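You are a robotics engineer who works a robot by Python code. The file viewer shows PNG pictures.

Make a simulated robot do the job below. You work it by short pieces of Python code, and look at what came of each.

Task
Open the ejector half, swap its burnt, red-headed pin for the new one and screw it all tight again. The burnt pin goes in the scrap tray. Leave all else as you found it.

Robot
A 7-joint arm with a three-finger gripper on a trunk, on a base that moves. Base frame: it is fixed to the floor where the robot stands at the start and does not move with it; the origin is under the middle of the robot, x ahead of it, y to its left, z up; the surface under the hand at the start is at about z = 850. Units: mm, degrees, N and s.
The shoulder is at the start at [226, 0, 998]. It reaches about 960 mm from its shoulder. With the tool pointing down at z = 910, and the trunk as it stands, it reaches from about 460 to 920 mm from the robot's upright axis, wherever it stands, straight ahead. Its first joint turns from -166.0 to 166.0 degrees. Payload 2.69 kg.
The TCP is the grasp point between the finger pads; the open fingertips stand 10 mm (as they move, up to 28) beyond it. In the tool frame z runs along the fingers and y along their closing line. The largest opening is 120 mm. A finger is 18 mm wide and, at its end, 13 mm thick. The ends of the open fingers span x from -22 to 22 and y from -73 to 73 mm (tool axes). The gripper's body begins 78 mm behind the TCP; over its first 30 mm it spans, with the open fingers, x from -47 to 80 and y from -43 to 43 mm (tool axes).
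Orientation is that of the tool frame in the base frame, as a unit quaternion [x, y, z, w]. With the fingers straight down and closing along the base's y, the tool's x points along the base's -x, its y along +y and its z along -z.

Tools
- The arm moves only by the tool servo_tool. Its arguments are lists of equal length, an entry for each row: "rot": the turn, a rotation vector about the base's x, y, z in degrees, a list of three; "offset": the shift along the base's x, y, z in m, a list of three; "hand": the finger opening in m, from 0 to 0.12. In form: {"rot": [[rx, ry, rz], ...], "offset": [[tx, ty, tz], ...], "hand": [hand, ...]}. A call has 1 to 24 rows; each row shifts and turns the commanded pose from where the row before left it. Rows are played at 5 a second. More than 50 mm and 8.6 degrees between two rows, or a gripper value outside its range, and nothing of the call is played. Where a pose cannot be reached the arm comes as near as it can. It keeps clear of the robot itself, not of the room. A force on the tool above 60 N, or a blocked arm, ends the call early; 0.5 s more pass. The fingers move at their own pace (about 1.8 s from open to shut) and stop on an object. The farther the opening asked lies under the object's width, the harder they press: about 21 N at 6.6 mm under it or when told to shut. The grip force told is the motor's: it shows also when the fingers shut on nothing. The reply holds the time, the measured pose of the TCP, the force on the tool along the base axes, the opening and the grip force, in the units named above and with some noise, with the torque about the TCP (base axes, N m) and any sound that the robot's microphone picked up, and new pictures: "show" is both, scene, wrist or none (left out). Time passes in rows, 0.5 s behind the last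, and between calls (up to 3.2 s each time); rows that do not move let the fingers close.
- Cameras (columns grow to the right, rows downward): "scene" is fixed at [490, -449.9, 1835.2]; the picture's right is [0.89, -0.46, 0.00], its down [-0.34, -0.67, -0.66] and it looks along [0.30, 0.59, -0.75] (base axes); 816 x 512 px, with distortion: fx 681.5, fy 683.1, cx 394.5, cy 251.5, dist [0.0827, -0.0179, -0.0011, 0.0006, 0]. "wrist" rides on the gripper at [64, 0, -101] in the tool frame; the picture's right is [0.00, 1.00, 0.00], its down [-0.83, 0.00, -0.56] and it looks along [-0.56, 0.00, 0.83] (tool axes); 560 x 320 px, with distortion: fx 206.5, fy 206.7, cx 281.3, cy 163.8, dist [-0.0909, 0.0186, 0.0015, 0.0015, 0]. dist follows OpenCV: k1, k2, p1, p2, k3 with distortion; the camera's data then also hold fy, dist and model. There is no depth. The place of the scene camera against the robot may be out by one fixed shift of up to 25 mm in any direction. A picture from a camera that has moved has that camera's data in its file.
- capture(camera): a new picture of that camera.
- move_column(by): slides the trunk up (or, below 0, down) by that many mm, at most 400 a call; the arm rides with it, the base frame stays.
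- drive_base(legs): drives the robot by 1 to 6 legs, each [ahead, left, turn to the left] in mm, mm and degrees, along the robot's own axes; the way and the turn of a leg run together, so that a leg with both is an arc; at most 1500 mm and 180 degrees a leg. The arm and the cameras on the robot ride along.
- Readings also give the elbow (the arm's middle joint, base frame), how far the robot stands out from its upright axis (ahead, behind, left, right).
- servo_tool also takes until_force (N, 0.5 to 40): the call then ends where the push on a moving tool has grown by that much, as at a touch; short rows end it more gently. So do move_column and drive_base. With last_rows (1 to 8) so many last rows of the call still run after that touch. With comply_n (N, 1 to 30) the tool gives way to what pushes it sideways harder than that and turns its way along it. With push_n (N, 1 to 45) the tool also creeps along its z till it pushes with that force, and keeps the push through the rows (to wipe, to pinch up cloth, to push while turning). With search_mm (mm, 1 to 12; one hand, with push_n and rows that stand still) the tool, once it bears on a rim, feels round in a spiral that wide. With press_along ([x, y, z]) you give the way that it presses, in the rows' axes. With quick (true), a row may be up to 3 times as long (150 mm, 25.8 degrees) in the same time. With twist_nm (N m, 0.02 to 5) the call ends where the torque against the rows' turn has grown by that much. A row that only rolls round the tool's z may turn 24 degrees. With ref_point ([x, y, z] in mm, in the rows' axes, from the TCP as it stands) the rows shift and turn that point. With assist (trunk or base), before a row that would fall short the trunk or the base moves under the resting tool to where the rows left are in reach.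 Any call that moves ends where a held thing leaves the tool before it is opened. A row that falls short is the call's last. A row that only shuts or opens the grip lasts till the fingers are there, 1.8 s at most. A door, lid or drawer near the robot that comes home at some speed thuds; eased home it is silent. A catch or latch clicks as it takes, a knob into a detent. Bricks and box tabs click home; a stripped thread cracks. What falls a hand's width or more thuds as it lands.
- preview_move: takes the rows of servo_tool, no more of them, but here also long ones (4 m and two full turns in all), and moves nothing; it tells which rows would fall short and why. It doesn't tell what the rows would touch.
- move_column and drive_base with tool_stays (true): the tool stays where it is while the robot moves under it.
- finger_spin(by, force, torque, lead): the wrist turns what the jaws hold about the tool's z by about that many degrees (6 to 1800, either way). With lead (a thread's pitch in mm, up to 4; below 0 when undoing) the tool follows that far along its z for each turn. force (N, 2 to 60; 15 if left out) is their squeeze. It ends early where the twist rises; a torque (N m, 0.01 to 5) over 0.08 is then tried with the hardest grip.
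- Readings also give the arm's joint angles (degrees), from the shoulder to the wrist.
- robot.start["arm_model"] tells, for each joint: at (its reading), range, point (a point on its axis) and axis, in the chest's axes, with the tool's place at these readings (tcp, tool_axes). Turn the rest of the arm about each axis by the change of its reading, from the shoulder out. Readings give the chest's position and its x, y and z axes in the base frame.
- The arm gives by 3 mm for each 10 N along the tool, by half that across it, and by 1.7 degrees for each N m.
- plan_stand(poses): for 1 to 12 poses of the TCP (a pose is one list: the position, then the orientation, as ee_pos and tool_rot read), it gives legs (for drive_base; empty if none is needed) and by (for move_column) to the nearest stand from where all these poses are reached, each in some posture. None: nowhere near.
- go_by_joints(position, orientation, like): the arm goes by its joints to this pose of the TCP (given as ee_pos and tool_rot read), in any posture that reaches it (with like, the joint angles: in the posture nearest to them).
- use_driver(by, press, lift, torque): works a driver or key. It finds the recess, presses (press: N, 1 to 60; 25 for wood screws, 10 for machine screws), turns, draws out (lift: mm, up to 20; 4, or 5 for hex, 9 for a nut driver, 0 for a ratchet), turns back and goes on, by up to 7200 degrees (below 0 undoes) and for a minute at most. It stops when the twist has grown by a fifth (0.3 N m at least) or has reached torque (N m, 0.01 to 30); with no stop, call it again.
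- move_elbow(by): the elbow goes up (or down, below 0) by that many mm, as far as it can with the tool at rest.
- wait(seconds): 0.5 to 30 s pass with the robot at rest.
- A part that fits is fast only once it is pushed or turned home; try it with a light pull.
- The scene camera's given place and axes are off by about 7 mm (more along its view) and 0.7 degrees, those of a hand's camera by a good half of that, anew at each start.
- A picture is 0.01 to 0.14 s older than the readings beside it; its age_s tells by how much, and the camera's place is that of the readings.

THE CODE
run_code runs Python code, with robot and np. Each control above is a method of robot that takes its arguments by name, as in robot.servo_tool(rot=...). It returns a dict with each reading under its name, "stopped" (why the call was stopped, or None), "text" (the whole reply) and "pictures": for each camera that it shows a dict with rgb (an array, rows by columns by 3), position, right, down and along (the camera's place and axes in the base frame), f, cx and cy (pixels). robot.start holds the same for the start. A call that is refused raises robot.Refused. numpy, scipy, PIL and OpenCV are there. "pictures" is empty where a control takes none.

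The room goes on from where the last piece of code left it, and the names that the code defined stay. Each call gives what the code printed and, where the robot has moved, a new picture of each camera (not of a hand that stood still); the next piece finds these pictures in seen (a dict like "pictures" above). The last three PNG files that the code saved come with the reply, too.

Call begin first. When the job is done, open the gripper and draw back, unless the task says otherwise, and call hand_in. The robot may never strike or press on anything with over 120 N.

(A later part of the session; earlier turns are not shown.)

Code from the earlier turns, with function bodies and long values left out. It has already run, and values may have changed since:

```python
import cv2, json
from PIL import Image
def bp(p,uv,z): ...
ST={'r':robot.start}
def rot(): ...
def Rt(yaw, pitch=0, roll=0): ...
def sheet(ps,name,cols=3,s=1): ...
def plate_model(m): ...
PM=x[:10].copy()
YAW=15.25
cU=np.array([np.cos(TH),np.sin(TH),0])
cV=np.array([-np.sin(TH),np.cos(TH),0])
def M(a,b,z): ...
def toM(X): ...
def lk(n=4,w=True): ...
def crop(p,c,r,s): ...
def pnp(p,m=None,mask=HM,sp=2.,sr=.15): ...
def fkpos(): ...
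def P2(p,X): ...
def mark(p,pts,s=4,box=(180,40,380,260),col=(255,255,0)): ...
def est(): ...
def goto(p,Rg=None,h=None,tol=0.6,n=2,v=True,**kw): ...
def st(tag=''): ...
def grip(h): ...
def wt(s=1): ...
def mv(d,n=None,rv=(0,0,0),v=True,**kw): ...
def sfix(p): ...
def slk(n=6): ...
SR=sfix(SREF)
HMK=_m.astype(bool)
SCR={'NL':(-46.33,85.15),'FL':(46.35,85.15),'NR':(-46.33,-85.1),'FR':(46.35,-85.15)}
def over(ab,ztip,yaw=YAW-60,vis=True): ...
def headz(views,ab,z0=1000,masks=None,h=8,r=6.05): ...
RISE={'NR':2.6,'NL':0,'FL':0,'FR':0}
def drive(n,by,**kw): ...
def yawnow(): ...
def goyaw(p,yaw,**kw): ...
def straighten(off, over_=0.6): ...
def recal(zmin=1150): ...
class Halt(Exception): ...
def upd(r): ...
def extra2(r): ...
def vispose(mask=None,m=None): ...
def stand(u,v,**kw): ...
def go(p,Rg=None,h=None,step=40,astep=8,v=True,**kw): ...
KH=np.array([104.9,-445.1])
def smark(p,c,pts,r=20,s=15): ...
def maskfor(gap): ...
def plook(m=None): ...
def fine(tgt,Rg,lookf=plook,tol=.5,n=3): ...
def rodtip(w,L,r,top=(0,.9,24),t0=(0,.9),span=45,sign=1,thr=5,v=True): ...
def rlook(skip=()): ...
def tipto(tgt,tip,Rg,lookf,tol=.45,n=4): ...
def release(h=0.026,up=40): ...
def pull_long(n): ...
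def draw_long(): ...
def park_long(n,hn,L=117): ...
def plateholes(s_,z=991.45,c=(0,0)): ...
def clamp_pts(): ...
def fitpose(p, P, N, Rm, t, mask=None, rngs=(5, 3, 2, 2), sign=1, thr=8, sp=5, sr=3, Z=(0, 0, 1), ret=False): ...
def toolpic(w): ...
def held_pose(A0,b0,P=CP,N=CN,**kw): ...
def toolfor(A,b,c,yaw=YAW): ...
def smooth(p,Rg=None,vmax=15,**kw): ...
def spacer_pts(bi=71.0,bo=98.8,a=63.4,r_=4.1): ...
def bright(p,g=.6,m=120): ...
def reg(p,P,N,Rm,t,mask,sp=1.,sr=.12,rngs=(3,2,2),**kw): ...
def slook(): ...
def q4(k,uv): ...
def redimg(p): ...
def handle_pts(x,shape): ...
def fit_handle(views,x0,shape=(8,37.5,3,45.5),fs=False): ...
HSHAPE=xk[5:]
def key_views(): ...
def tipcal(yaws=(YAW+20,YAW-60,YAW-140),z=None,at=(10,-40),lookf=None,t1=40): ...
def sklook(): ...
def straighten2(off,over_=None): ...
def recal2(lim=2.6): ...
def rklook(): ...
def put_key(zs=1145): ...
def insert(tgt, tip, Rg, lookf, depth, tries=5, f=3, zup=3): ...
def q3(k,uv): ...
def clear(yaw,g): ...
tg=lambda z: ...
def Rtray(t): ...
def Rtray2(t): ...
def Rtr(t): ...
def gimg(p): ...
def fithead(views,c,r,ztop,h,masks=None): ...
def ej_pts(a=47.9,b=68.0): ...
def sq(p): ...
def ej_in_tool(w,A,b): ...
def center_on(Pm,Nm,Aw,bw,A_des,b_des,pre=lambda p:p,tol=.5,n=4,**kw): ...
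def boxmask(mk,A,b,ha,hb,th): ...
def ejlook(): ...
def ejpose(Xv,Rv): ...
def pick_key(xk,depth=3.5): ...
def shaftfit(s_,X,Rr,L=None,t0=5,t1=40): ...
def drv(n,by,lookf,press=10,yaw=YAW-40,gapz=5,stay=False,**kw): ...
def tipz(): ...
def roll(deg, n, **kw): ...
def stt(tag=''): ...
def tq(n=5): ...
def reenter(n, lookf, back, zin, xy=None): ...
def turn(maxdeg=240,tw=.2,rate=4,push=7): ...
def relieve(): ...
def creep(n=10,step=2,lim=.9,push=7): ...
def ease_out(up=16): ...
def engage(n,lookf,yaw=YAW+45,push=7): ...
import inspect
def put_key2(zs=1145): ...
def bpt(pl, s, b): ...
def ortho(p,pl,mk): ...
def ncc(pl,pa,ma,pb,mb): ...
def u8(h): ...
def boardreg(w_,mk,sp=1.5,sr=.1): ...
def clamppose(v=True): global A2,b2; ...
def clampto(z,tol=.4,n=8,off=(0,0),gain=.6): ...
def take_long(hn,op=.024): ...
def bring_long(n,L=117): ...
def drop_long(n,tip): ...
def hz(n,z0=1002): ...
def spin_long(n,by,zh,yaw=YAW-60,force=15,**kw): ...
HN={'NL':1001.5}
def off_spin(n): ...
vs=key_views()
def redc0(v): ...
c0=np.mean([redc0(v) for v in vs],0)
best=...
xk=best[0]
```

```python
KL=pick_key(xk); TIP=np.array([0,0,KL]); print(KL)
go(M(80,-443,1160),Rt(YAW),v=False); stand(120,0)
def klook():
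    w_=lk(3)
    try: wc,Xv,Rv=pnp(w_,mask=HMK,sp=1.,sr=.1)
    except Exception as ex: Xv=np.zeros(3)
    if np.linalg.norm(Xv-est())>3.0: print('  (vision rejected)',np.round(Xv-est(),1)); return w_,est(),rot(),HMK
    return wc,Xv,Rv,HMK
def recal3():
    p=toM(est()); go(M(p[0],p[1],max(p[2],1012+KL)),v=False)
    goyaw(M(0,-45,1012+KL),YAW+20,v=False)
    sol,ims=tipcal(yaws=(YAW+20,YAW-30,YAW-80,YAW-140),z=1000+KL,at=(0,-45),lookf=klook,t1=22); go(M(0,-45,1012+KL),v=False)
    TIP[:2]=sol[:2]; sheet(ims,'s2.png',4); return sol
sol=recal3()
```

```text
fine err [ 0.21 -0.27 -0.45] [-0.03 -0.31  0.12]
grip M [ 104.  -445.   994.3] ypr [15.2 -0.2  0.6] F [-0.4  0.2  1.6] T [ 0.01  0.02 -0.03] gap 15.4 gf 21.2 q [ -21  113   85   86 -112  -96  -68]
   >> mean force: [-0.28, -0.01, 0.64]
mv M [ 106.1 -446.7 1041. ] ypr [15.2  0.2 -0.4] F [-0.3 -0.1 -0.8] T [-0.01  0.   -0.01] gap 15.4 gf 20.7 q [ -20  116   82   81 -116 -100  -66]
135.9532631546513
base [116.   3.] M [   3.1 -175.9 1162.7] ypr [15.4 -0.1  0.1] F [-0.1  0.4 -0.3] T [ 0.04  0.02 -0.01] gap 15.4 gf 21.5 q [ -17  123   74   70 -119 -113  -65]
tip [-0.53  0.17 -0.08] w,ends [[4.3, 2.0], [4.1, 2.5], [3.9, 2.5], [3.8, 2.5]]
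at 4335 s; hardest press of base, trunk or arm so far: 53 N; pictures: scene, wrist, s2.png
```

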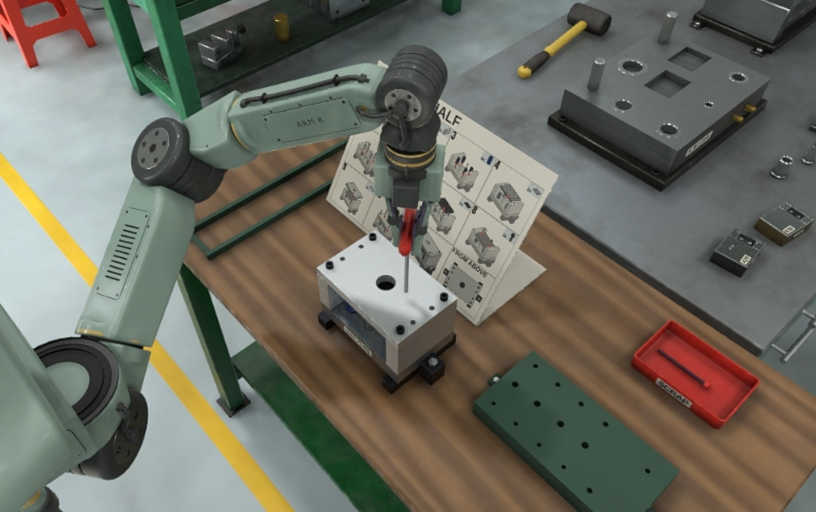

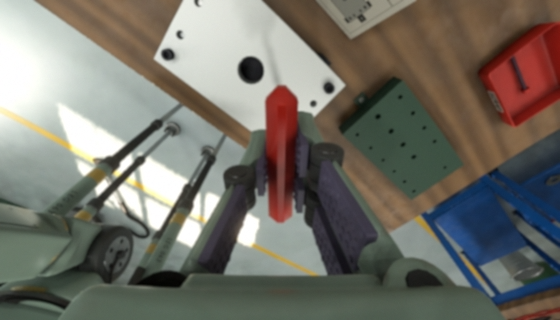

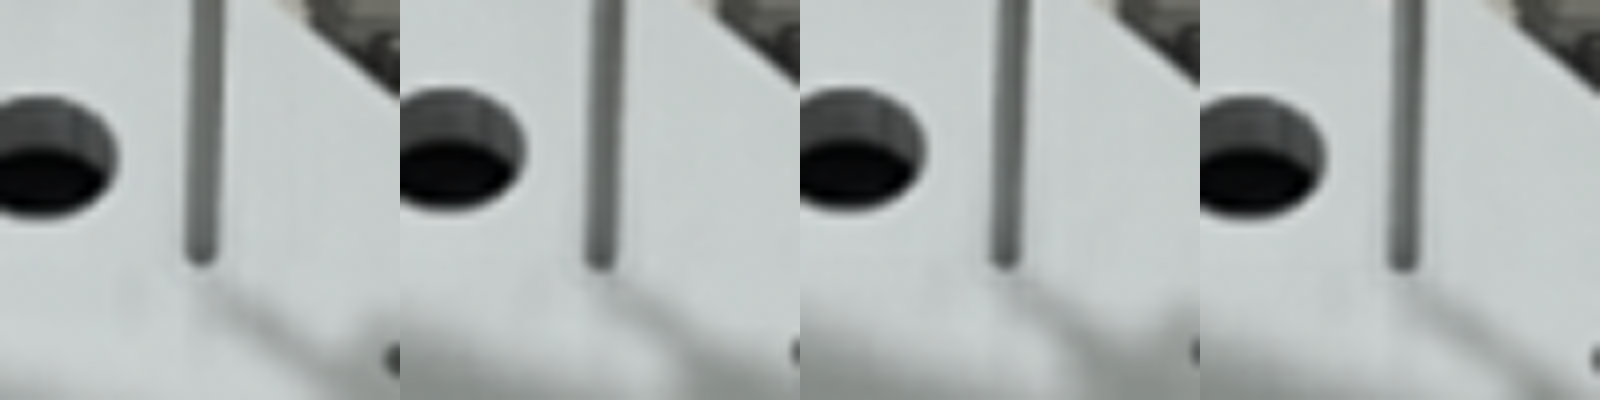

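```python
go(M(0,-150,1012+KL),Rt(YAW-90),v=False) if False else None
goyaw(M(0,-140,1015+KL),YAW-60,v=False)
s=slk(8); s0=dict(s); s0['rgb']=SR['rgb']
ph=plateholes(s)[2:6]-plateholes(s0)[2:6]*[0,0,1,1]; print(np.round(ph,2))
# head shift against the first picture, by patch matching
def shift(n):
    c=P2(s,M(*SCR[n],996))[0]; a=crop(s0,c,7,8).astype(np.float32).mean(2); b=crop(s,c,7,8).astype(np.float32).mean(2)
    def cen(g):
        wgt=np.clip(110-g,0,60); yy,xx=np.mgrid[:g.shape[0],:g.shape[1]]; return np.array([(wgt*xx).sum(),(wgt*yy).sum()])/wgt.sum()/8
    d=cen(b)-cen(a); return toM(bp(s,c+d,996))[:2]-SCR[n],[crop(s0,c,9,12),crop(s,c,9,12)]
ims=[]
for n in ('NR','FR','NL','FL'):
    d,im=shift(n); print(n,np.round(d,2)); ims+=im
sheet(ims,'s1.png',4)
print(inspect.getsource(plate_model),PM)
```

```text
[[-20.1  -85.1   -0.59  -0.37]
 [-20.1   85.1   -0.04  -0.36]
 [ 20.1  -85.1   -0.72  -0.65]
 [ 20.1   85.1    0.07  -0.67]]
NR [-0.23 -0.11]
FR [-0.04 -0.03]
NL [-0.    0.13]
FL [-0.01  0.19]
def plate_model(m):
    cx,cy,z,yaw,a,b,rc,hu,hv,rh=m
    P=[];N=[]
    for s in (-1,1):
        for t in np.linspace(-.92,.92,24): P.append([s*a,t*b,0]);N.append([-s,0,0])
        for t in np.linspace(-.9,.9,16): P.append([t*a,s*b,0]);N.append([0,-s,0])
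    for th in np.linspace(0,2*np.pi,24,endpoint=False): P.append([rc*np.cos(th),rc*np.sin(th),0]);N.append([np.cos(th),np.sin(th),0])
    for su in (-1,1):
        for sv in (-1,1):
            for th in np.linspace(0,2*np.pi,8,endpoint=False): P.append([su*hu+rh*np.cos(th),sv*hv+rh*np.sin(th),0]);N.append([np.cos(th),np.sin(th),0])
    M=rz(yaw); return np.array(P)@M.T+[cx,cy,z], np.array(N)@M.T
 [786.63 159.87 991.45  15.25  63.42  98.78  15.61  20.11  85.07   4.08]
at 4338 s; hardest press of base, trunk or arm so far: 53 N; pictures: scene, wrist, s1.png
```

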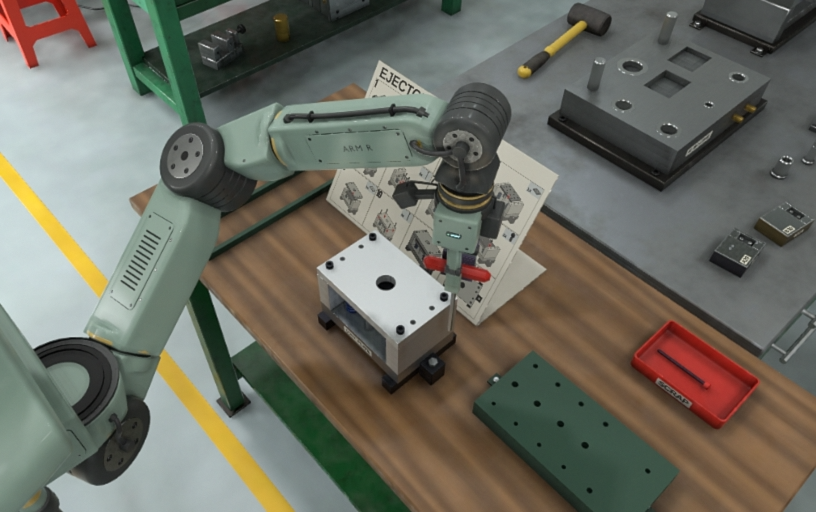

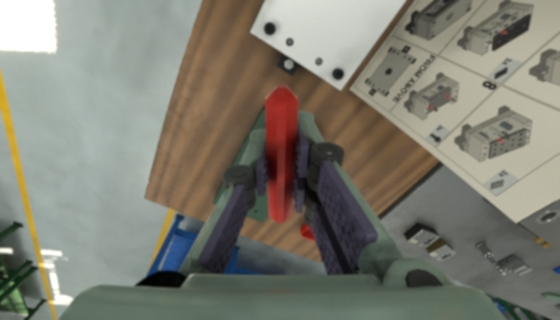

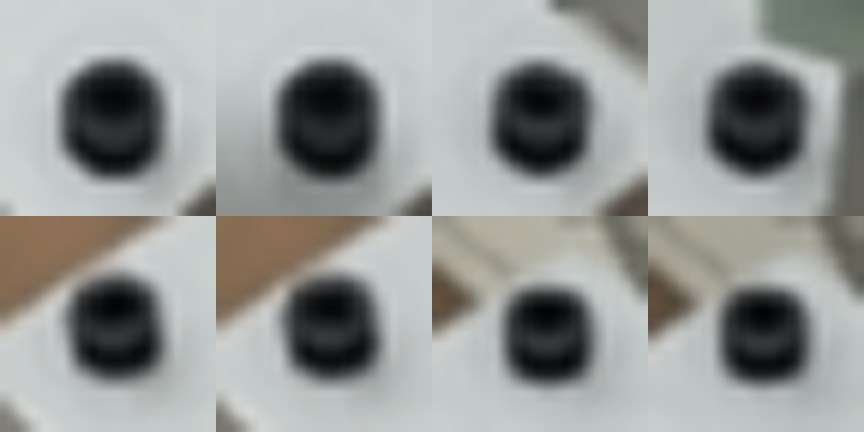

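```python
PM2=np.array(PM,float).copy(); PM2[:2]+=(-0.32*cU-0.5*cV)[:2]; PM2[3]+=-0.22
def klook():
    w_=lk(3)
    try: wc,Xv,Rv=pnp(w_,m=PM2,mask=HMK,sp=1.,sr=.1)
    except Exception as ex: Xv=np.zeros(3)
    if np.linalg.norm(Xv-est())>3.0: print('  (vision rejected)',np.round(Xv-est(),1)); return w_,est(),rot(),HMK
    return wc,Xv,Rv,HMK
stand(115,105)
for n in ('NR','FR','NL','FL'): RISE[n]=0
KL=136.8; TIP[2]=KL
ok=engage('NR',klook); print(ok)
s=slk(); sheet([crop(s,P2(s,M(*SCR['NR'],1000))[0],30,8)],'s1.png',1)
```

```text
base [117. 101.] M [  -0.   -39.4 1150. ] ypr [-45.2   0.1  -0.1] F [ 0.1  0.6 -1.5] T [-0.01 -0.01  0.01] gap 15.4 gf 20.8 q [ -24  124   74   77 -122 -110   -3]
  tip err [-0.05  0.28  0.82] [0.1  0.01 0.13] tries 1
touch tip [-45.8 -84.3 999.3] yaw 60.3 tilt [0. 0.] F [-0.6  1.   0.5] T [ 0.03 -0.08 -0.02] gap 15.4 q [ -21  121   70   84 -121 -110 -120] | stopped in row 12: the force on the tool changed by as much as was asked; the commanded pose now lies on the row's line, as far along as the tool got
in tip [-47.1 -84.6 995.8] yaw 30.5 tilt [-0.2 -0.2] F [0.1 0.2 5.3] T [0.01 0.04 0.06] gap 15.4 q [ -19  116   66   85 -116 -114  -93] | 
True
at 4351 s; hardest press of base, trunk or arm so far: 53 N; pictures: scene, wrist, s1.png
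```

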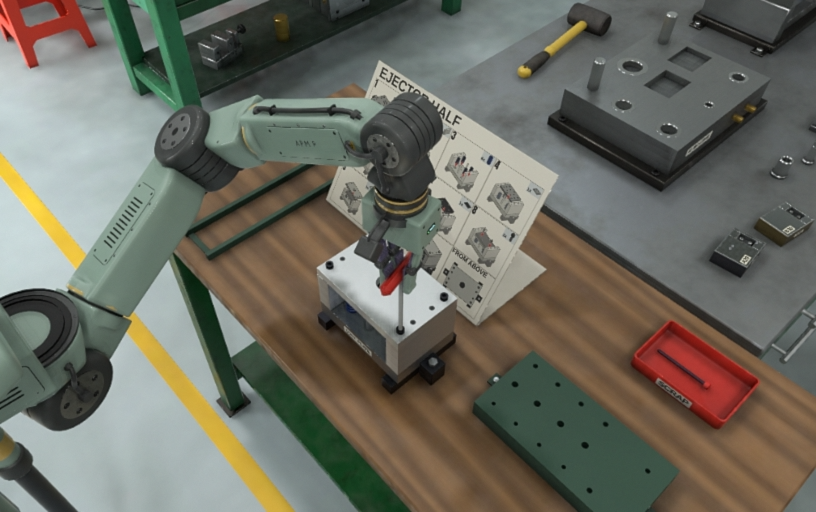

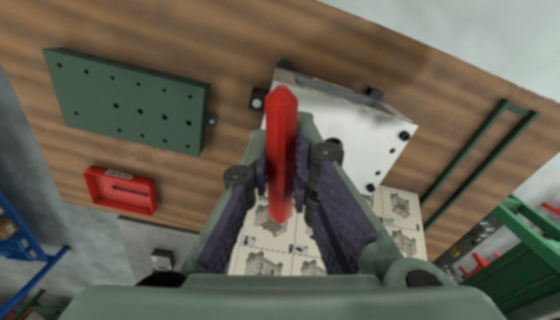

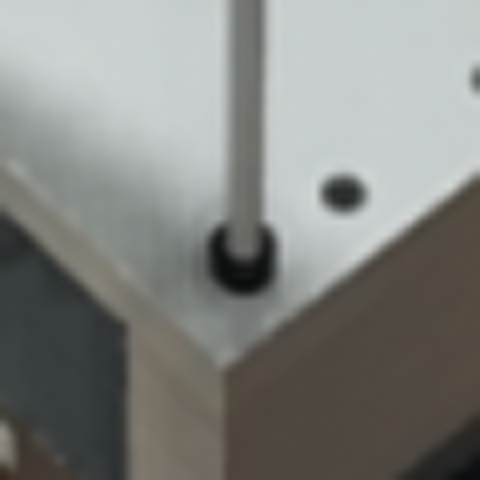

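```python
log=creep(40,4,.71)
```

```text
[(26.2, 0.03, 15.4, 995.8), (22.5, 0.17, 15.4, 995.8), (18.5, 0.17, 15.4, 996.1), (14.5, 0.21, 15.4, 995.9), (10.7, 0.23, 15.9, 995.7), (6.9, 0.23, 15.9, 995.9), (2.9, 0.25, 15.9, 994.6), (-0.9, 0.27, 15.9, 994.4), (-5.5, 0.37, 15.9, 995.3), (-9.1, 0.32, 15.9, 995.1), (-13.1, 0.36, 15.9, 995.1), (-17.1, 0.37, 15.9, 995.0), (-21.1, 0.34, 15.9, 994.3), (-24.8, 0.43, 15.9, 994.7), (-28.7, 0.44, 15.9, 994.7), (-32.9, 0.47, 15.9, 995.2), (-36.7, 0.49, 15.9, 995.4), (-40.6, 0.54, 15.9, 995.3), (-44.5, 0.56, 16.0, 995.3), (-48.9, 0.49, 16.0, 995.2), (-52.6, 0.58, 16.0, 995.2), (-56.7, 0.6, 16.0, 995.4), (-60.3, 0.63, 16.0, 995.4), (-64.6, 0.63, 16.6, 995.4), (-68.4, 0.71, 16.6, 995.3), (-72.6, 0.75, 16.7, 995.2)]
 tip [-45.2 -85.6 995.2] yaw -72.6 tilt [-0.3  0.1] F [ 1.9 -0.7  6.4] T [-0.05  0.04  0.57] gap 16.7 q [ -18  115   64   85 -115 -115   10] |
at 4413 s; hardest press of base, trunk or arm so far: 53 N; pictures: scene, wrist
```

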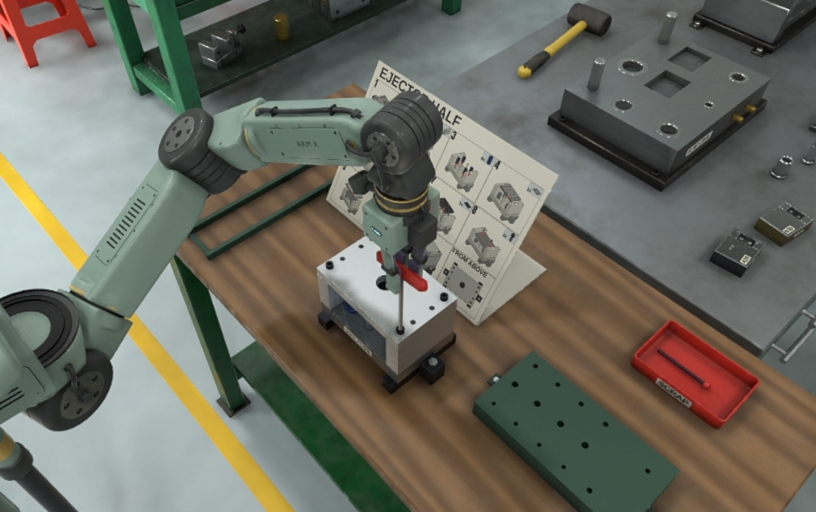

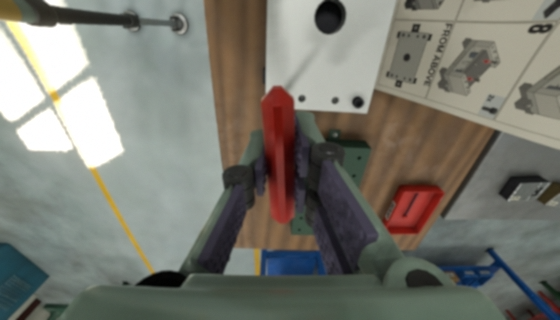

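```python
ease_out(); sol=recal3()
if np.linalg.norm(sol[:2])>3.5: raise Halt()
ok=engage('FL',klook); print(ok)
if ok: log=creep(40,4,.71)
```

```text
eased tip [-45.2 -86.3 994.5] yaw -67.8 tilt [-0.4  0.3] F [ 0.3 -0.5  6.1] T [-0.14  0.04 -0.01] gap 15.2 q [ -19  116   65   85 -116 -115    5] | 
out tip [ -45.   -84.4 1007.3] yaw -67.6 tilt [-0.2  0.3] F [ 0.6  0.  -1.1] T [-0.01  0.05 -0.03] gap 15.2 q [ -18  117   65   83 -116 -116    6] | 
tip [-0.12  0.01 -0.06] w,ends [[4.1, 1.5], [4.0, 1.5], [3.8, 1.25], [3.9, 1.25]]
  tip err [-0.08  0.35 -0.09] [0.04 0.06 0.26] tries 2
touch tip [ 45.4  84.7 998.6] yaw 59.7 tilt [0. 0.] F [ 0.7 -0.1  0.5] T [-0.01  0.01  0.06] gap 15.2 q [ -39  123   76   76 -121 -109  -92] | stopped in row 13: the force on the tool changed by as much as was asked; the commanded pose now lies on the row's line, as far along as the tool got
in tip [ 45.7  86.1 994.8] yaw 14.7 tilt [ 0.1 -0.1] F [ 0.1 -0.1 -0.4] T [-0.   -0.01  0.01] gap 15.2 q [ -37  116   69   77 -113 -115  -50] | 
True
[(11.1, 0.02, 15.2, 993.1), (7.1, 0.02, 15.2, 994.2), (3.1, 0.14, 15.2, 994.4), (-0.5, 0.2, 15.2, 994.2), (-4.8, 0.2, 15.2, 994.6), (-8.5, 0.22, 15.2, 994.6), (-12.5, 0.23, 15.7, 994.5), (-16.6, 0.23, 15.7, 994.4), (-20.5, 0.28, 15.7, 994.6), (-24.6, 0.27, 15.7, 994.5), (-28.1, 0.32, 15.7, 994.0), (-32.4, 0.34, 15.7, 993.9), (-36.5, 0.38, 15.7, 994.0), (-40.3, 0.41, 15.7, 993.7), (-44.3, 0.42, 15.7, 993.8), (-48.3, 0.44, 15.7, 993.7), (-52.1, 0.46, 15.7, 993.5), (-56.1, 0.51, 15.7, 993.7), (-60.2, 0.51, 15.7, 993.5), (-64.0, 0.53, 15.7, 993.9), (-68.0, 0.56, 16.0, 993.6), (-72.2, 0.6, 16.0, 993.6), (-75.7, 0.61, 16.0, 993.8), (-79.7, 0.65, 16.0, 993.8), (-83.8, 0.7, 16.0, 994.2), (-87.6, 0.7, 16.5, 994.0), (-91.5, 0.75, 16.5, 994.3)]
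 tip [ 46.3  83.7 994.3] yaw -91.5 tilt [-0.3  0.2] F [-2.8 -0.4  4.6] T [-0.07  0.05  0.7 ] gap 16.5 q [ -36  115   68   77 -112 -115   55] |
at 4519 s; hardest press of base, trunk or arm so far: 53 N; pictures: scene, wrist, s2.png
```

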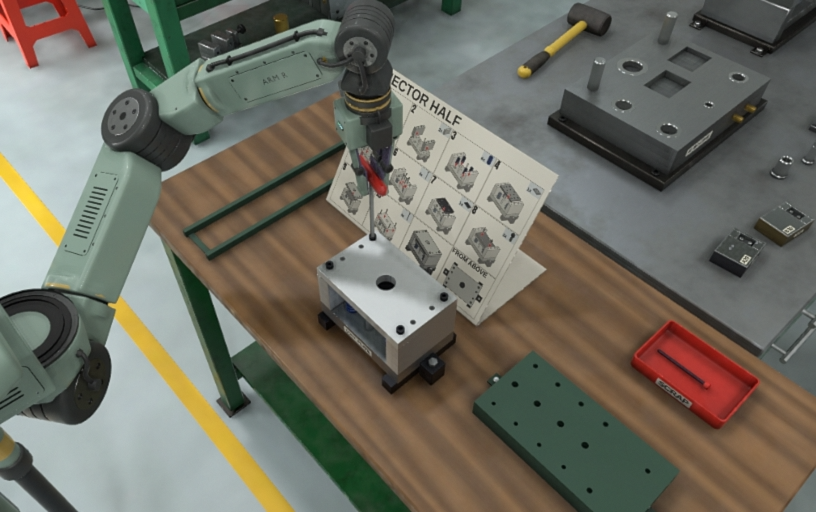

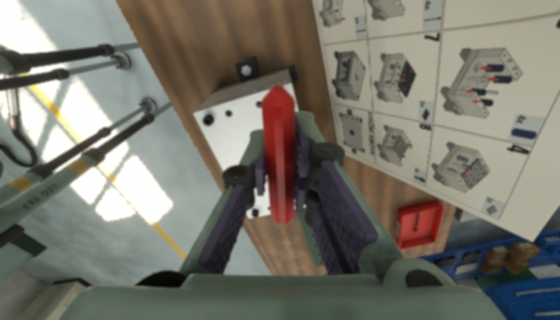

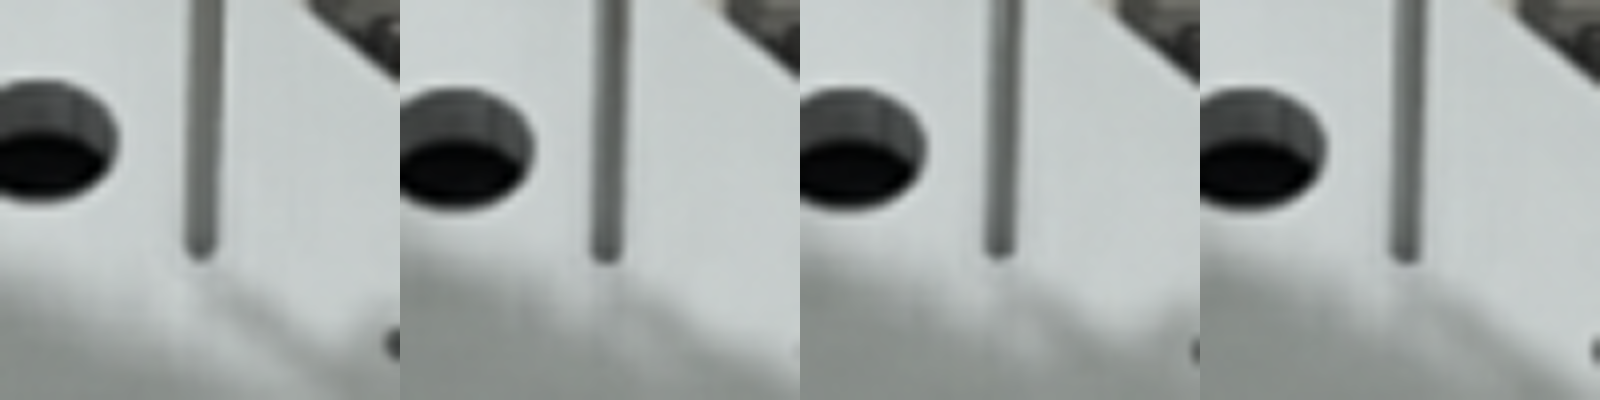

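```python
ease_out(); sol=recal3()
if np.linalg.norm(sol[:2])>3.5: raise Halt()
ok=engage('FR',klook); print(ok)
if ok: log=creep(40,4,.71)
```

```text
eased tip [ 46.2  85.  993.9] yaw -86.8 tilt [ 0.2 -0.1] F [-0.8 -0.7  5.2] T [-0.04  0.12 -0.01] gap 15.2 q [ -36  116   68   77 -112 -115   51] | 
out tip [  46.1   85.2 1006.7] yaw -86.6 tilt [ 0.1 -0.1] F [-0.2 -0.7 -1.2] T [-0.   -0.01 -0.01] gap 15.2 q [ -36  118   69   75 -114 -115   52] | 
tip [-0.5  -0.74  0.15] w,ends [[4.2, 0.75], [4.1, 1.5], [3.9, 1.5], [3.8, 1.25]]
  tip err [-0.24  0.29 -0.51] [0.1  0.37 0.02] tries 3
touch tip [ 45.  -84.7 993.6] yaw 60.3 tilt [ 0.1 -0.4] F [-0.6  0.3  0.7] T [ 0.02  0.03 -0.01] gap 15.2 q [ -13  123   82   65 -118 -109 -104] | 
in tip [ 45.4 -84.4 992.7] yaw 60.2 tilt [ 0.  -0.8] F [ 0.5 -1.3  5.8] T [-0.09 -0.06 -0.01] gap 15.2 q [ -14  122   82   65 -118 -109 -104] | 
True
[(56.1, 0.05, 15.2, 992.8), (52.2, 0.14, 15.2, 992.5), (48.4, 0.24, 15.2, 993.5), (44.5, 0.29, 15.2, 994.0), (40.3, 0.3, 15.6, 993.4), (36.8, 0.29, 15.6, 993.4), (32.4, 0.31, 15.6, 993.9), (28.5, 0.35, 15.6, 993.9), (24.5, 0.36, 15.6, 993.8), (20.7, 0.35, 15.6, 994.0), (16.7, 0.43, 15.6, 993.9), (12.9, 0.45, 15.6, 992.9), (8.9, 0.45, 15.6, 992.7), (4.8, 0.5, 15.6, 993.0), (1.1, 0.5, 15.6, 993.1), (-2.8, 0.56, 15.6, 993.1), (-6.9, 0.56, 16.0, 993.2), (-10.9, 0.57, 16.0, 993.3), (-14.6, 0.63, 16.0, 993.5), (-18.6, 0.66, 16.0, 993.5), (-22.6, 0.65, 16.0, 993.3), (-26.9, 0.59, 16.5, 993.3), (-30.9, 0.77, 16.5, 993.6)]
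 tip [ 45.7 -85.1 993.6] yaw -30.9 tilt [-0.5  0. ] F [ 1.2 -0.3  7.5] T [-0.03  0.05  0.73] gap 16.5 q [ -12  116   72   64 -108 -115  -15] |
at 4615 s; hardest press of base, trunk or arm so far: 53 N; pictures: scene, wrist, s2.png
```

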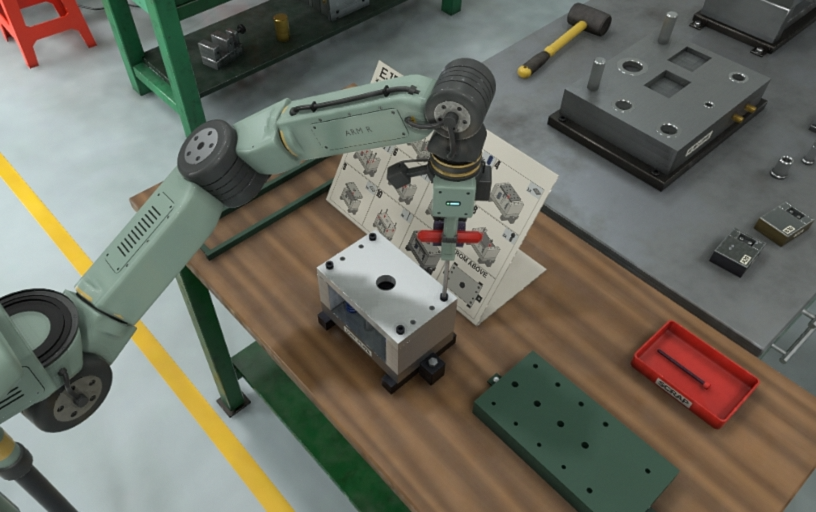

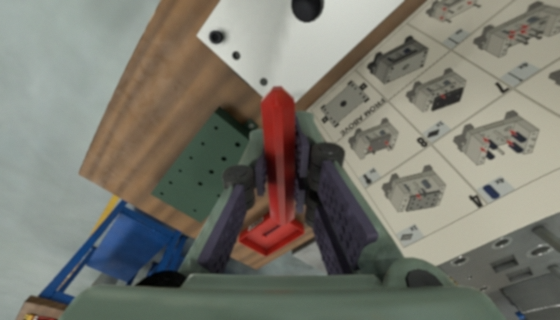

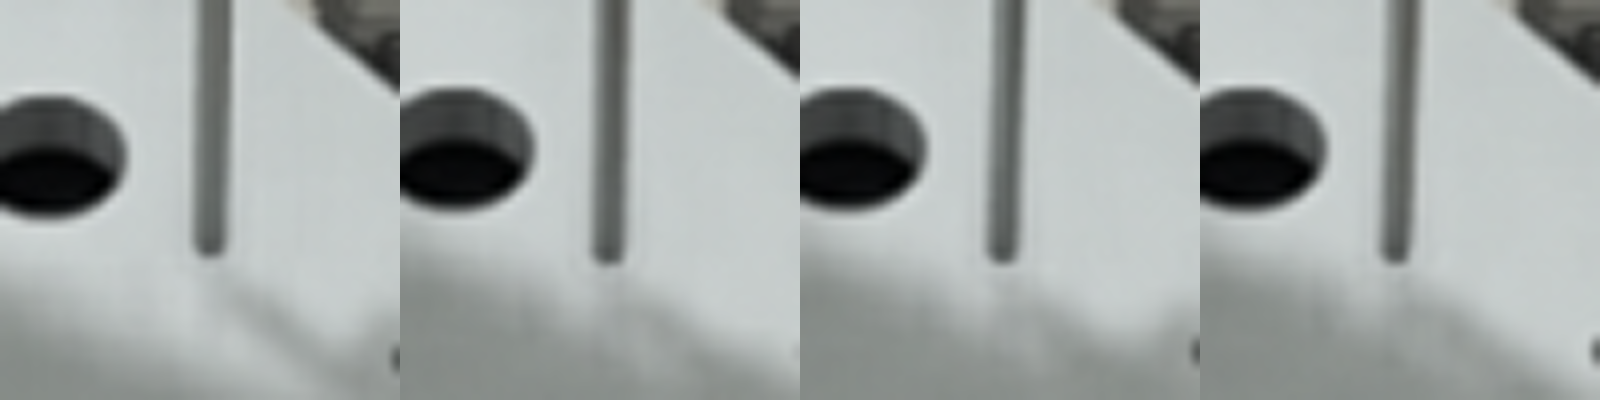

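```python
ease_out(); sol=recal3()
if np.linalg.norm(sol[:2])>3.5: raise Halt()
stand(105,140)
ok=engage('NL',klook); print(ok)
if ok: log=creep(40,4,.71)
```

```text
eased tip [ 44.8 -85.  993.3] yaw -26.0 tilt [-0.1  0. ] F [0.7 1.  4.6] T [0.07 0.01 0.  ] gap 15.0 q [ -11  116   72   64 -108 -116  -20] | 
out tip [  46.   -85.7 1006.3] yaw -25.7 tilt [-0.3 -0.2] F [ 0.  -0.6  0.4] T [-0.02  0.01 -0.01] gap 15.0 q [ -11  118   75   62 -110 -115  -19] | 
tip [-0.38 -0.3   0.15] w,ends [[4.2, 0.5], [4.1, 1.0], [3.9, 0.75], [4.0, 0.75]]
base [107. 139.] M [ -11.8   -7.7 1148.4] ypr [-124.8   -0.1    0.2] F [ 1.1  0.5 -1. ] T [ 0.02 -0.03  0.03] gap 15.0 gf 20.8 q [ -22  119   68   76 -116 -115   74]
  tip err [ 0.21  0.4  -0.42] [-0.22 -0.25  0.07] tries 5
touch tip [-47.3  83.8 997.1] yaw 60.1 tilt [0.1 0.5] F [-0.8 -0.6  0.2] T [-0.04  0.06  0.  ] gap 15.0 q [ -42  121   66   92 -124 -110 -108] | stopped in row 14: the force on the tool changed by as much as was asked; the commanded pose now lies on the row's line, as far along as the tool got
in tip [-46.4  83.9 993.2] yaw 30.3 tilt [0.2 0.1] F [-1.4  0.4  7.6] T [0.   0.21 0.06] gap 15.0 q [ -39  115   61   92 -119 -115  -82] | 
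True
[(26.2, 0.21, 15.0, 993.0), (22.7, 0.24, 15.0, 992.5), (18.8, 0.24, 15.0, 992.2), (14.9, 0.22, 15.0, 992.4), (10.7, 0.31, 15.0, 992.6), (6.8, 0.29, 15.7, 993.0), (2.7, 0.34, 15.7, 992.8), (-1.3, 0.32, 15.7, 993.0), (-5.0, 0.38, 15.7, 993.0), (-9.4, 0.39, 15.7, 992.8), (-13.2, 0.43, 15.7, 992.8), (-17.2, 0.45, 15.7, 992.5), (-21.1, 0.49, 15.7, 993.2), (-24.8, 0.53, 15.7, 992.7), (-29.0, 0.51, 15.7, 992.8), (-33.0, 0.56, 15.7, 992.8), (-36.5, 0.55, 15.9, 992.5), (-40.8, 0.58, 15.9, 992.7), (-44.9, 0.62, 15.9, 993.1), (-48.9, 0.62, 15.9, 992.4), (-52.7, 0.63, 15.9, 992.1), (-56.4, 0.7, 16.3, 992.0), (-60.5, 0.74, 16.3, 992.3)]
 tip [-45.5  84.1 992.3] yaw -60.5 tilt [-0.2  0.3] F [-1.  -0.1  7.2] T [0.01 0.04 0.77] gap 16.3 q [ -39  114   60   93 -118 -115    8] |
at 4710 s; hardest press of base, trunk or arm so far: 53 N; pictures: scene, wrist, s2.png
```

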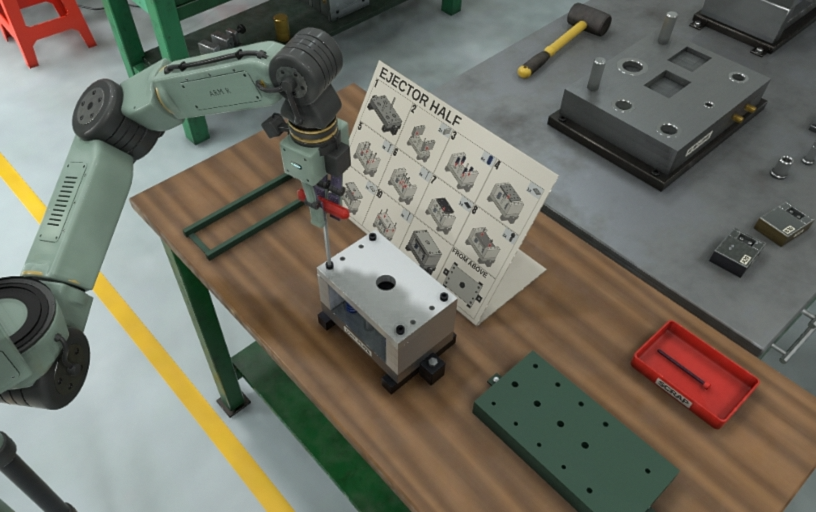

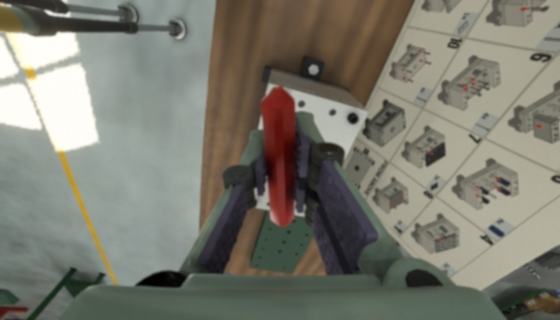

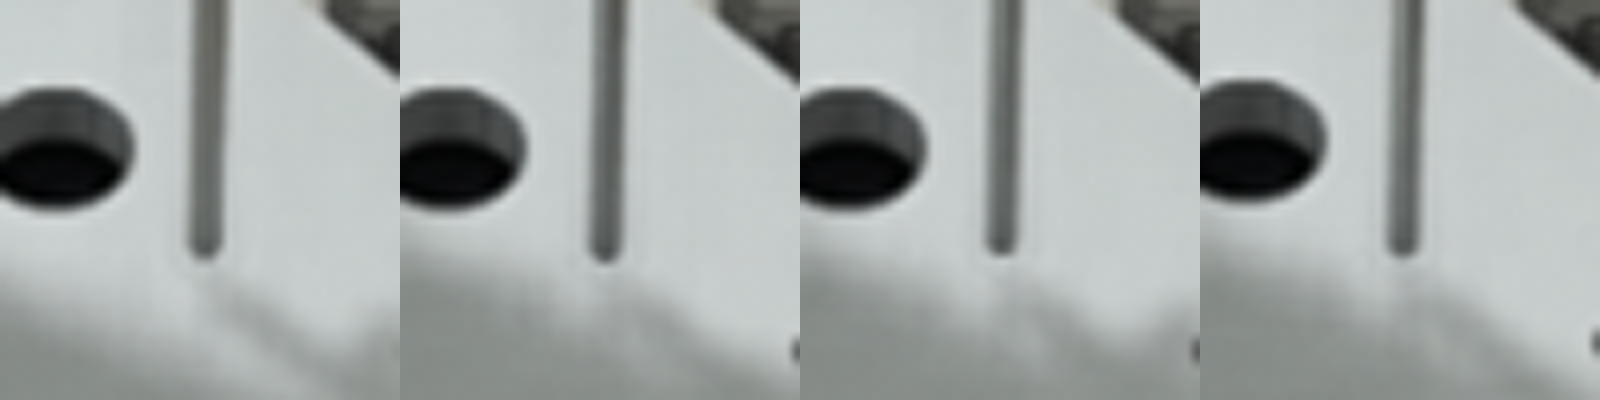

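```python
ease_out(); KL=134.8; TIP[2]=KL; sol=recal3()
if np.linalg.norm(sol[:2])>3.5: raise Halt()
ok=engage('NR',klook); print(ok)
if ok: log=creep(20,2.5,.66)
```

```text
eased tip [-45.8  84.5 992.2] yaw -56.7 tilt [-0.   0.4] F [ 0.  -0.7  5.8] T [ 0.04 -0.01 -0.01] gap 15.1 q [ -39  115   61   93 -119 -115    5] | 
out tip [ -45.4   83.7 1005. ] yaw -56.3 tilt [-0.1  0.5] F [ 0.1 -0.7 -1. ] T [ 0.02 -0.01  0.05] gap 15.1 q [ -39  116   61   91 -120 -115    5] | 
tip [-0.23 -0.42  0.23] w,ends [[4.2, 1.0], [4.1, 1.5], [3.9, 1.25], [3.9, 1.25]]
  tip err [ 1.07  0.43 -0.35] [-0.25  0.01  0.09] tries 5
touch tip [-46.  -85.5 994.3] yaw 60.2 tilt [-0.1  0.2] F [-0.4 -0.7 -0.6] T [ 0.05  0.04 -0.01] gap 15.1 q [ -13  121   74   78 -119 -110 -119] | stopped in row 18: the force on the tool changed by as much as was asked; the commanded pose now lies on the row's line, as far along as the tool got
in tip [-46.2 -85.5 994.1] yaw 60.2 tilt [-0.2  0. ] F [-0.5  0.   7.3] T [ 0.05 -0.02  0.01] gap 15.1 q [ -14  121   74   78 -119 -110 -119] | 
True
[(57.9, 0.02, 15.1, 994.2), (55.4, 0.0, 15.1, 994.1), (52.7, -0.01, 15.1, 994.0), (50.6, 0.23, 15.1, 994.1), (48.8, 0.55, 16.1, 994.2), (46.5, 0.71, 16.1, 994.1)]
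 tip [-45.2 -86.2 994.1] yaw 46.5 tilt [-0.4 -0.2] F [-1.   0.5  7.2] T [ 0.29 -0.17  0.7 ] gap 16.1 q [ -13  119   72   78 -117 -111 -107] |
at 4762 s; hardest press of base, trunk or arm so far: 53 N; pictures: scene, wrist, s2.png
```

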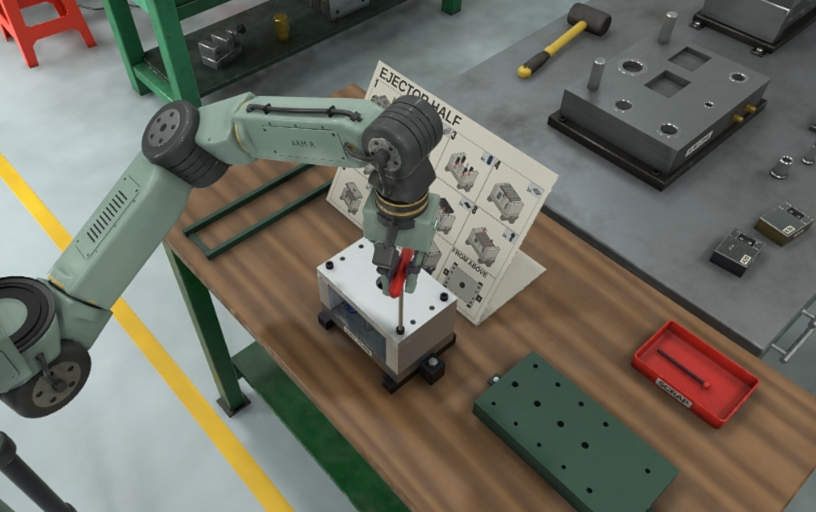

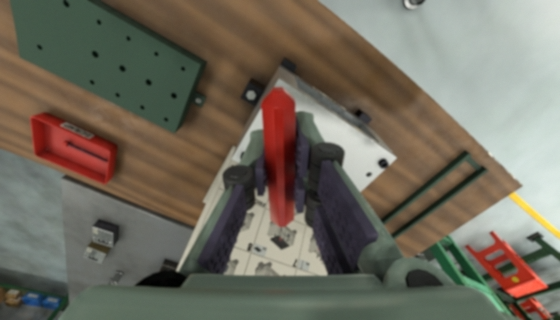

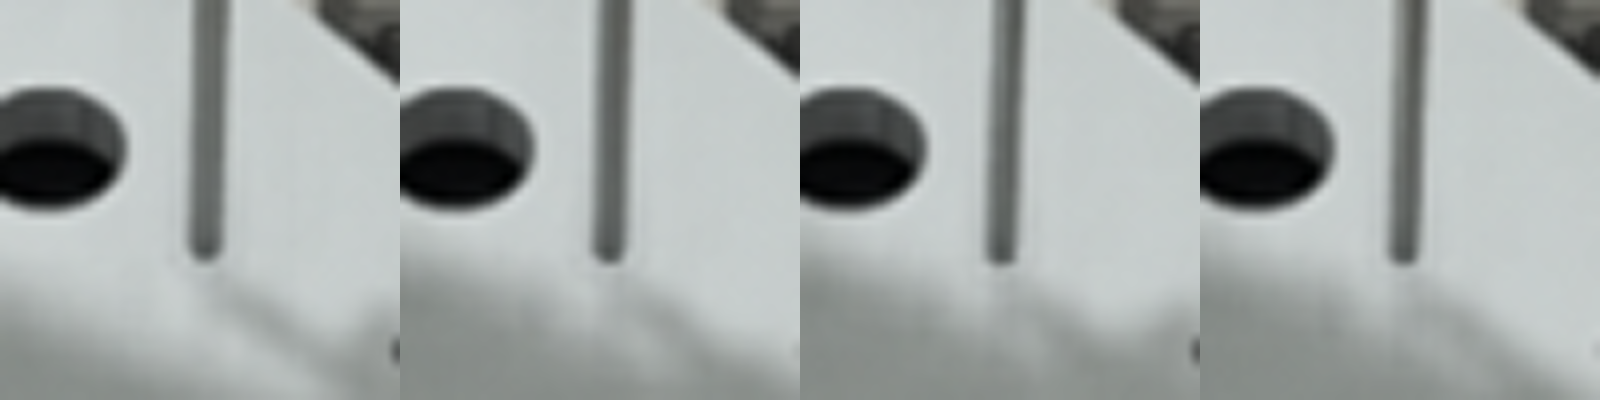

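```python
ease_out(); sol=recal3()
put_key2(zs=1160)
```

```text
eased tip [-45.8 -85.6 993.4] yaw 50.6 tilt [-0.2 -0.1] F [0.7 0.7 6.8] T [ 0.07 -0.1  -0.05] gap 14.9 q [ -13  119   72   78 -117 -111 -111] | 
out tip [ -46.   -87.9 1006.7] yaw 50.7 tilt [-0.1 -0. ] F [-0.3  0.6 -1.1] T [-0.02  0.03  0.  ] gap 14.9 q [ -12  120   72   76 -117 -113 -110] | 
tip [-0.22  0.37 -0.15] w,ends [[4.2, 1.25], [4.0, 1.0], [3.8, 0.75], [4.0, 0.75]]
base [ 201. -260.] M [  91.8 -470.1 1159.7] ypr [14.9  0.2  0.1] F [ 0.2  0.  -0.6] T [0.03 0.   0.04] gap 14.9 gf 20.9 q [ -10  124   78   64 -118 -113  -64]
  tip err [0.1  0.29 0.45] [-0.08  0.04 -0.12] tries 1
  rim: tip err [-0.45 -0.5  -0.67]
  tip err [ 0.1  -0.24  0.13] [-0.04  0.07 -0.11] tries 1
in M [ 104.8 -445.7 1014.4] ypr [15.4 -0.2  0.1] F [ 1.   0.9 -1.1] T [ 0.01 -0.04  0.02] gap 14.9 gf 20.7 q [ -20  112   81   85 -112 -100  -69]
mv M [ 104.6 -445.3  990. ] ypr [15.4 -0.1  0.1] F [0.9 0.9 0.7] T [-0.02 -0.05  0.  ] gap 14.9 gf 21.3 q [ -21  110   82   88 -110  -98  -70]
   >> stopped in row 22: the force on the tool changed by as much as was asked; 
tip z 855.1534147336758
grip M [ 104.6 -445.3  990. ] ypr [15.4 -0.1  0.1] F [-0.  -0.1  0.6] T [-0.01 -0.02 -0.03] gap 39.7 gf 0.1 q [ -21  110   82   88 -110  -98  -70]
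   >> mean force: [-0.03, -0.38, -0.2]
mv M [ 103.8 -446.5 1052. ] ypr [15.4 -0.1  0.1] F [-0.2  0.4 -0.1] T [ 0.03 -0.01 -0.01] gap 39.7 gf 0.1 q [ -19  114   79   82 -113 -103  -68]
at 4808 s; hardest press of base, trunk or arm so far: 53 N; pictures: scene, wrist, s2.png
```

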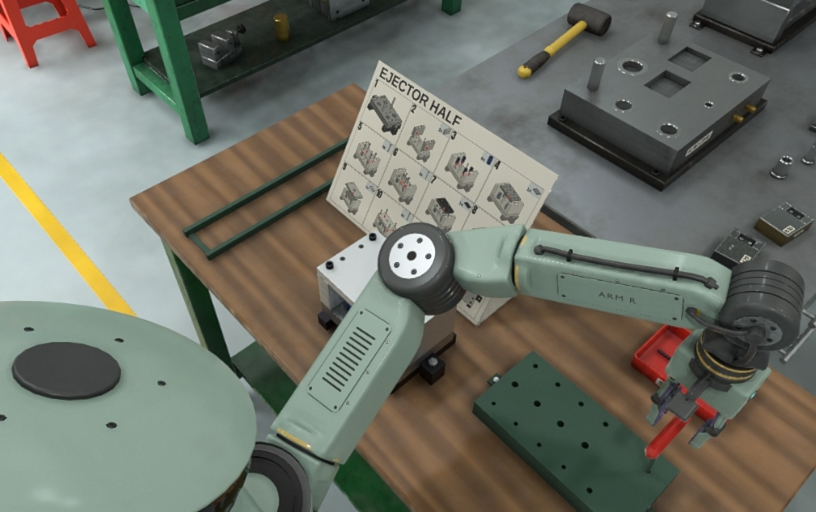

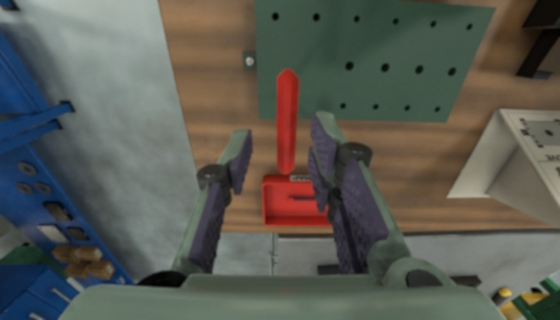

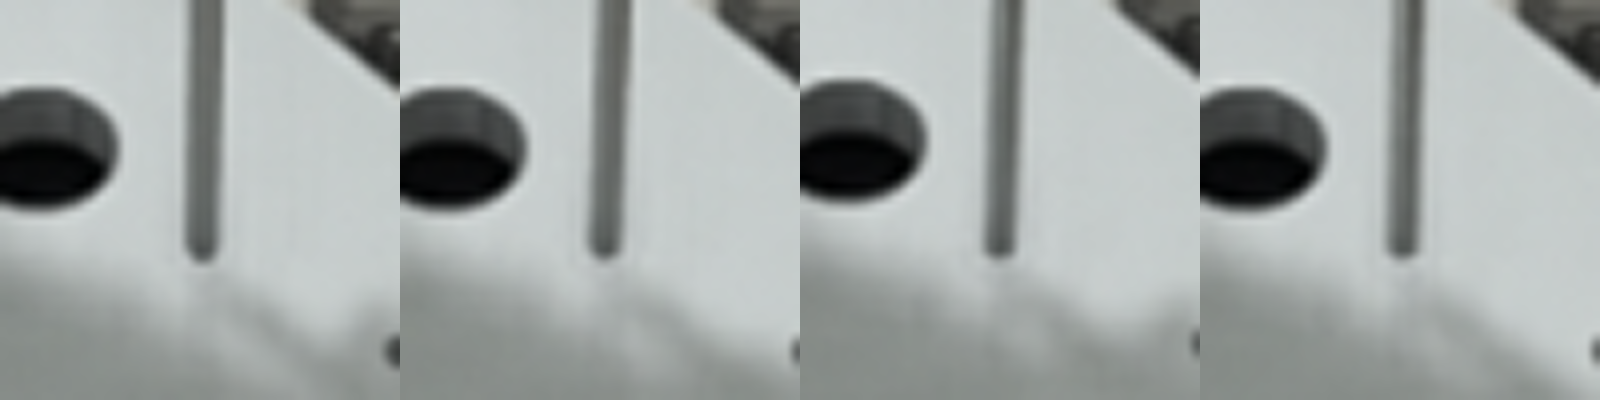

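```python
go(M(80,-443,1145),Rt(YAW),.12,v=False)
wtray=lk(4)
stand(0,60)
upd(robot.wait(seconds=3))
s=slk(8)
for n in ('NL','NR','FL','FR'): hz(n,1000)
Image.fromarray(np.vstack([SR['rgb'],s['rgb']])).save('s1.png')
c=P2(s,M(0,0,960))[0]; c2=P2(s,M(200,-400,880))[0]
sheet([crop(SR,c,95,3),crop(s,c,95,3),crop(SR,(660,420),95,3),crop(s,(660,420),95,3)],'s2.png',2)
print(ST['r']['text'])
```

```text
base [-1. 53.] M [-120.4 -124.8 1144.8] ypr [15.1 -0.3 -0.2] F [ 0.2  0.1 -0.1] T [ 0.01 -0.05  0.  ] gap 119.8 gf 0.1 q [ -17  121   74   74 -118 -112  -67]
NL head [(1001.3, 6), (1001.3, 6)] orig 999.0
NR head [(999.9, 13), (999.9, 13)] orig 999.9
FL head [(997.0, 0), (997.0, 0)] orig 999.1
FR head [(999.3, 13), (999.3, 12)] orig 999.7
t: 4816.2
ee_pos: [701.9, 9.5, 1143.9]
tool_rot: [-0.131, 0.991, -0.001, 0.003]
force: [0.5, -1.2, 0.7]
mean force: [0.07, -0.06, -0.13]
ft_torque: [-0.01, 0.0, -0.01]
finger_gap: 119.8
gripper_force: 0.0
joint angles: [-17.0, 121.3, 73.6, 73.7, -117.5, -111.8, -66.9]
elbow: [475.2, 248.7, 1227.5]
trunk travel left (down, up): [-610.0, 3.0]
robot x, y, heading: [-15.5, 50.7, 14.8]
stands out: [731.0, 306.0, 306.0, 315.0]
chest position: [103.0, 88.3, 1034.3]
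chest axes: [[0.9655, 0.2604, 0.0], [-0.2604, 0.9655, 0.0], [0.0, 0.0, 1.0]]
hardest press of base, trunk or arm so far: 53 N
stops so far: 2
at 4816 s; hardest press of base, trunk or arm so far: 53 N; pictures: scene, wrist, s1.png, s2.png
```

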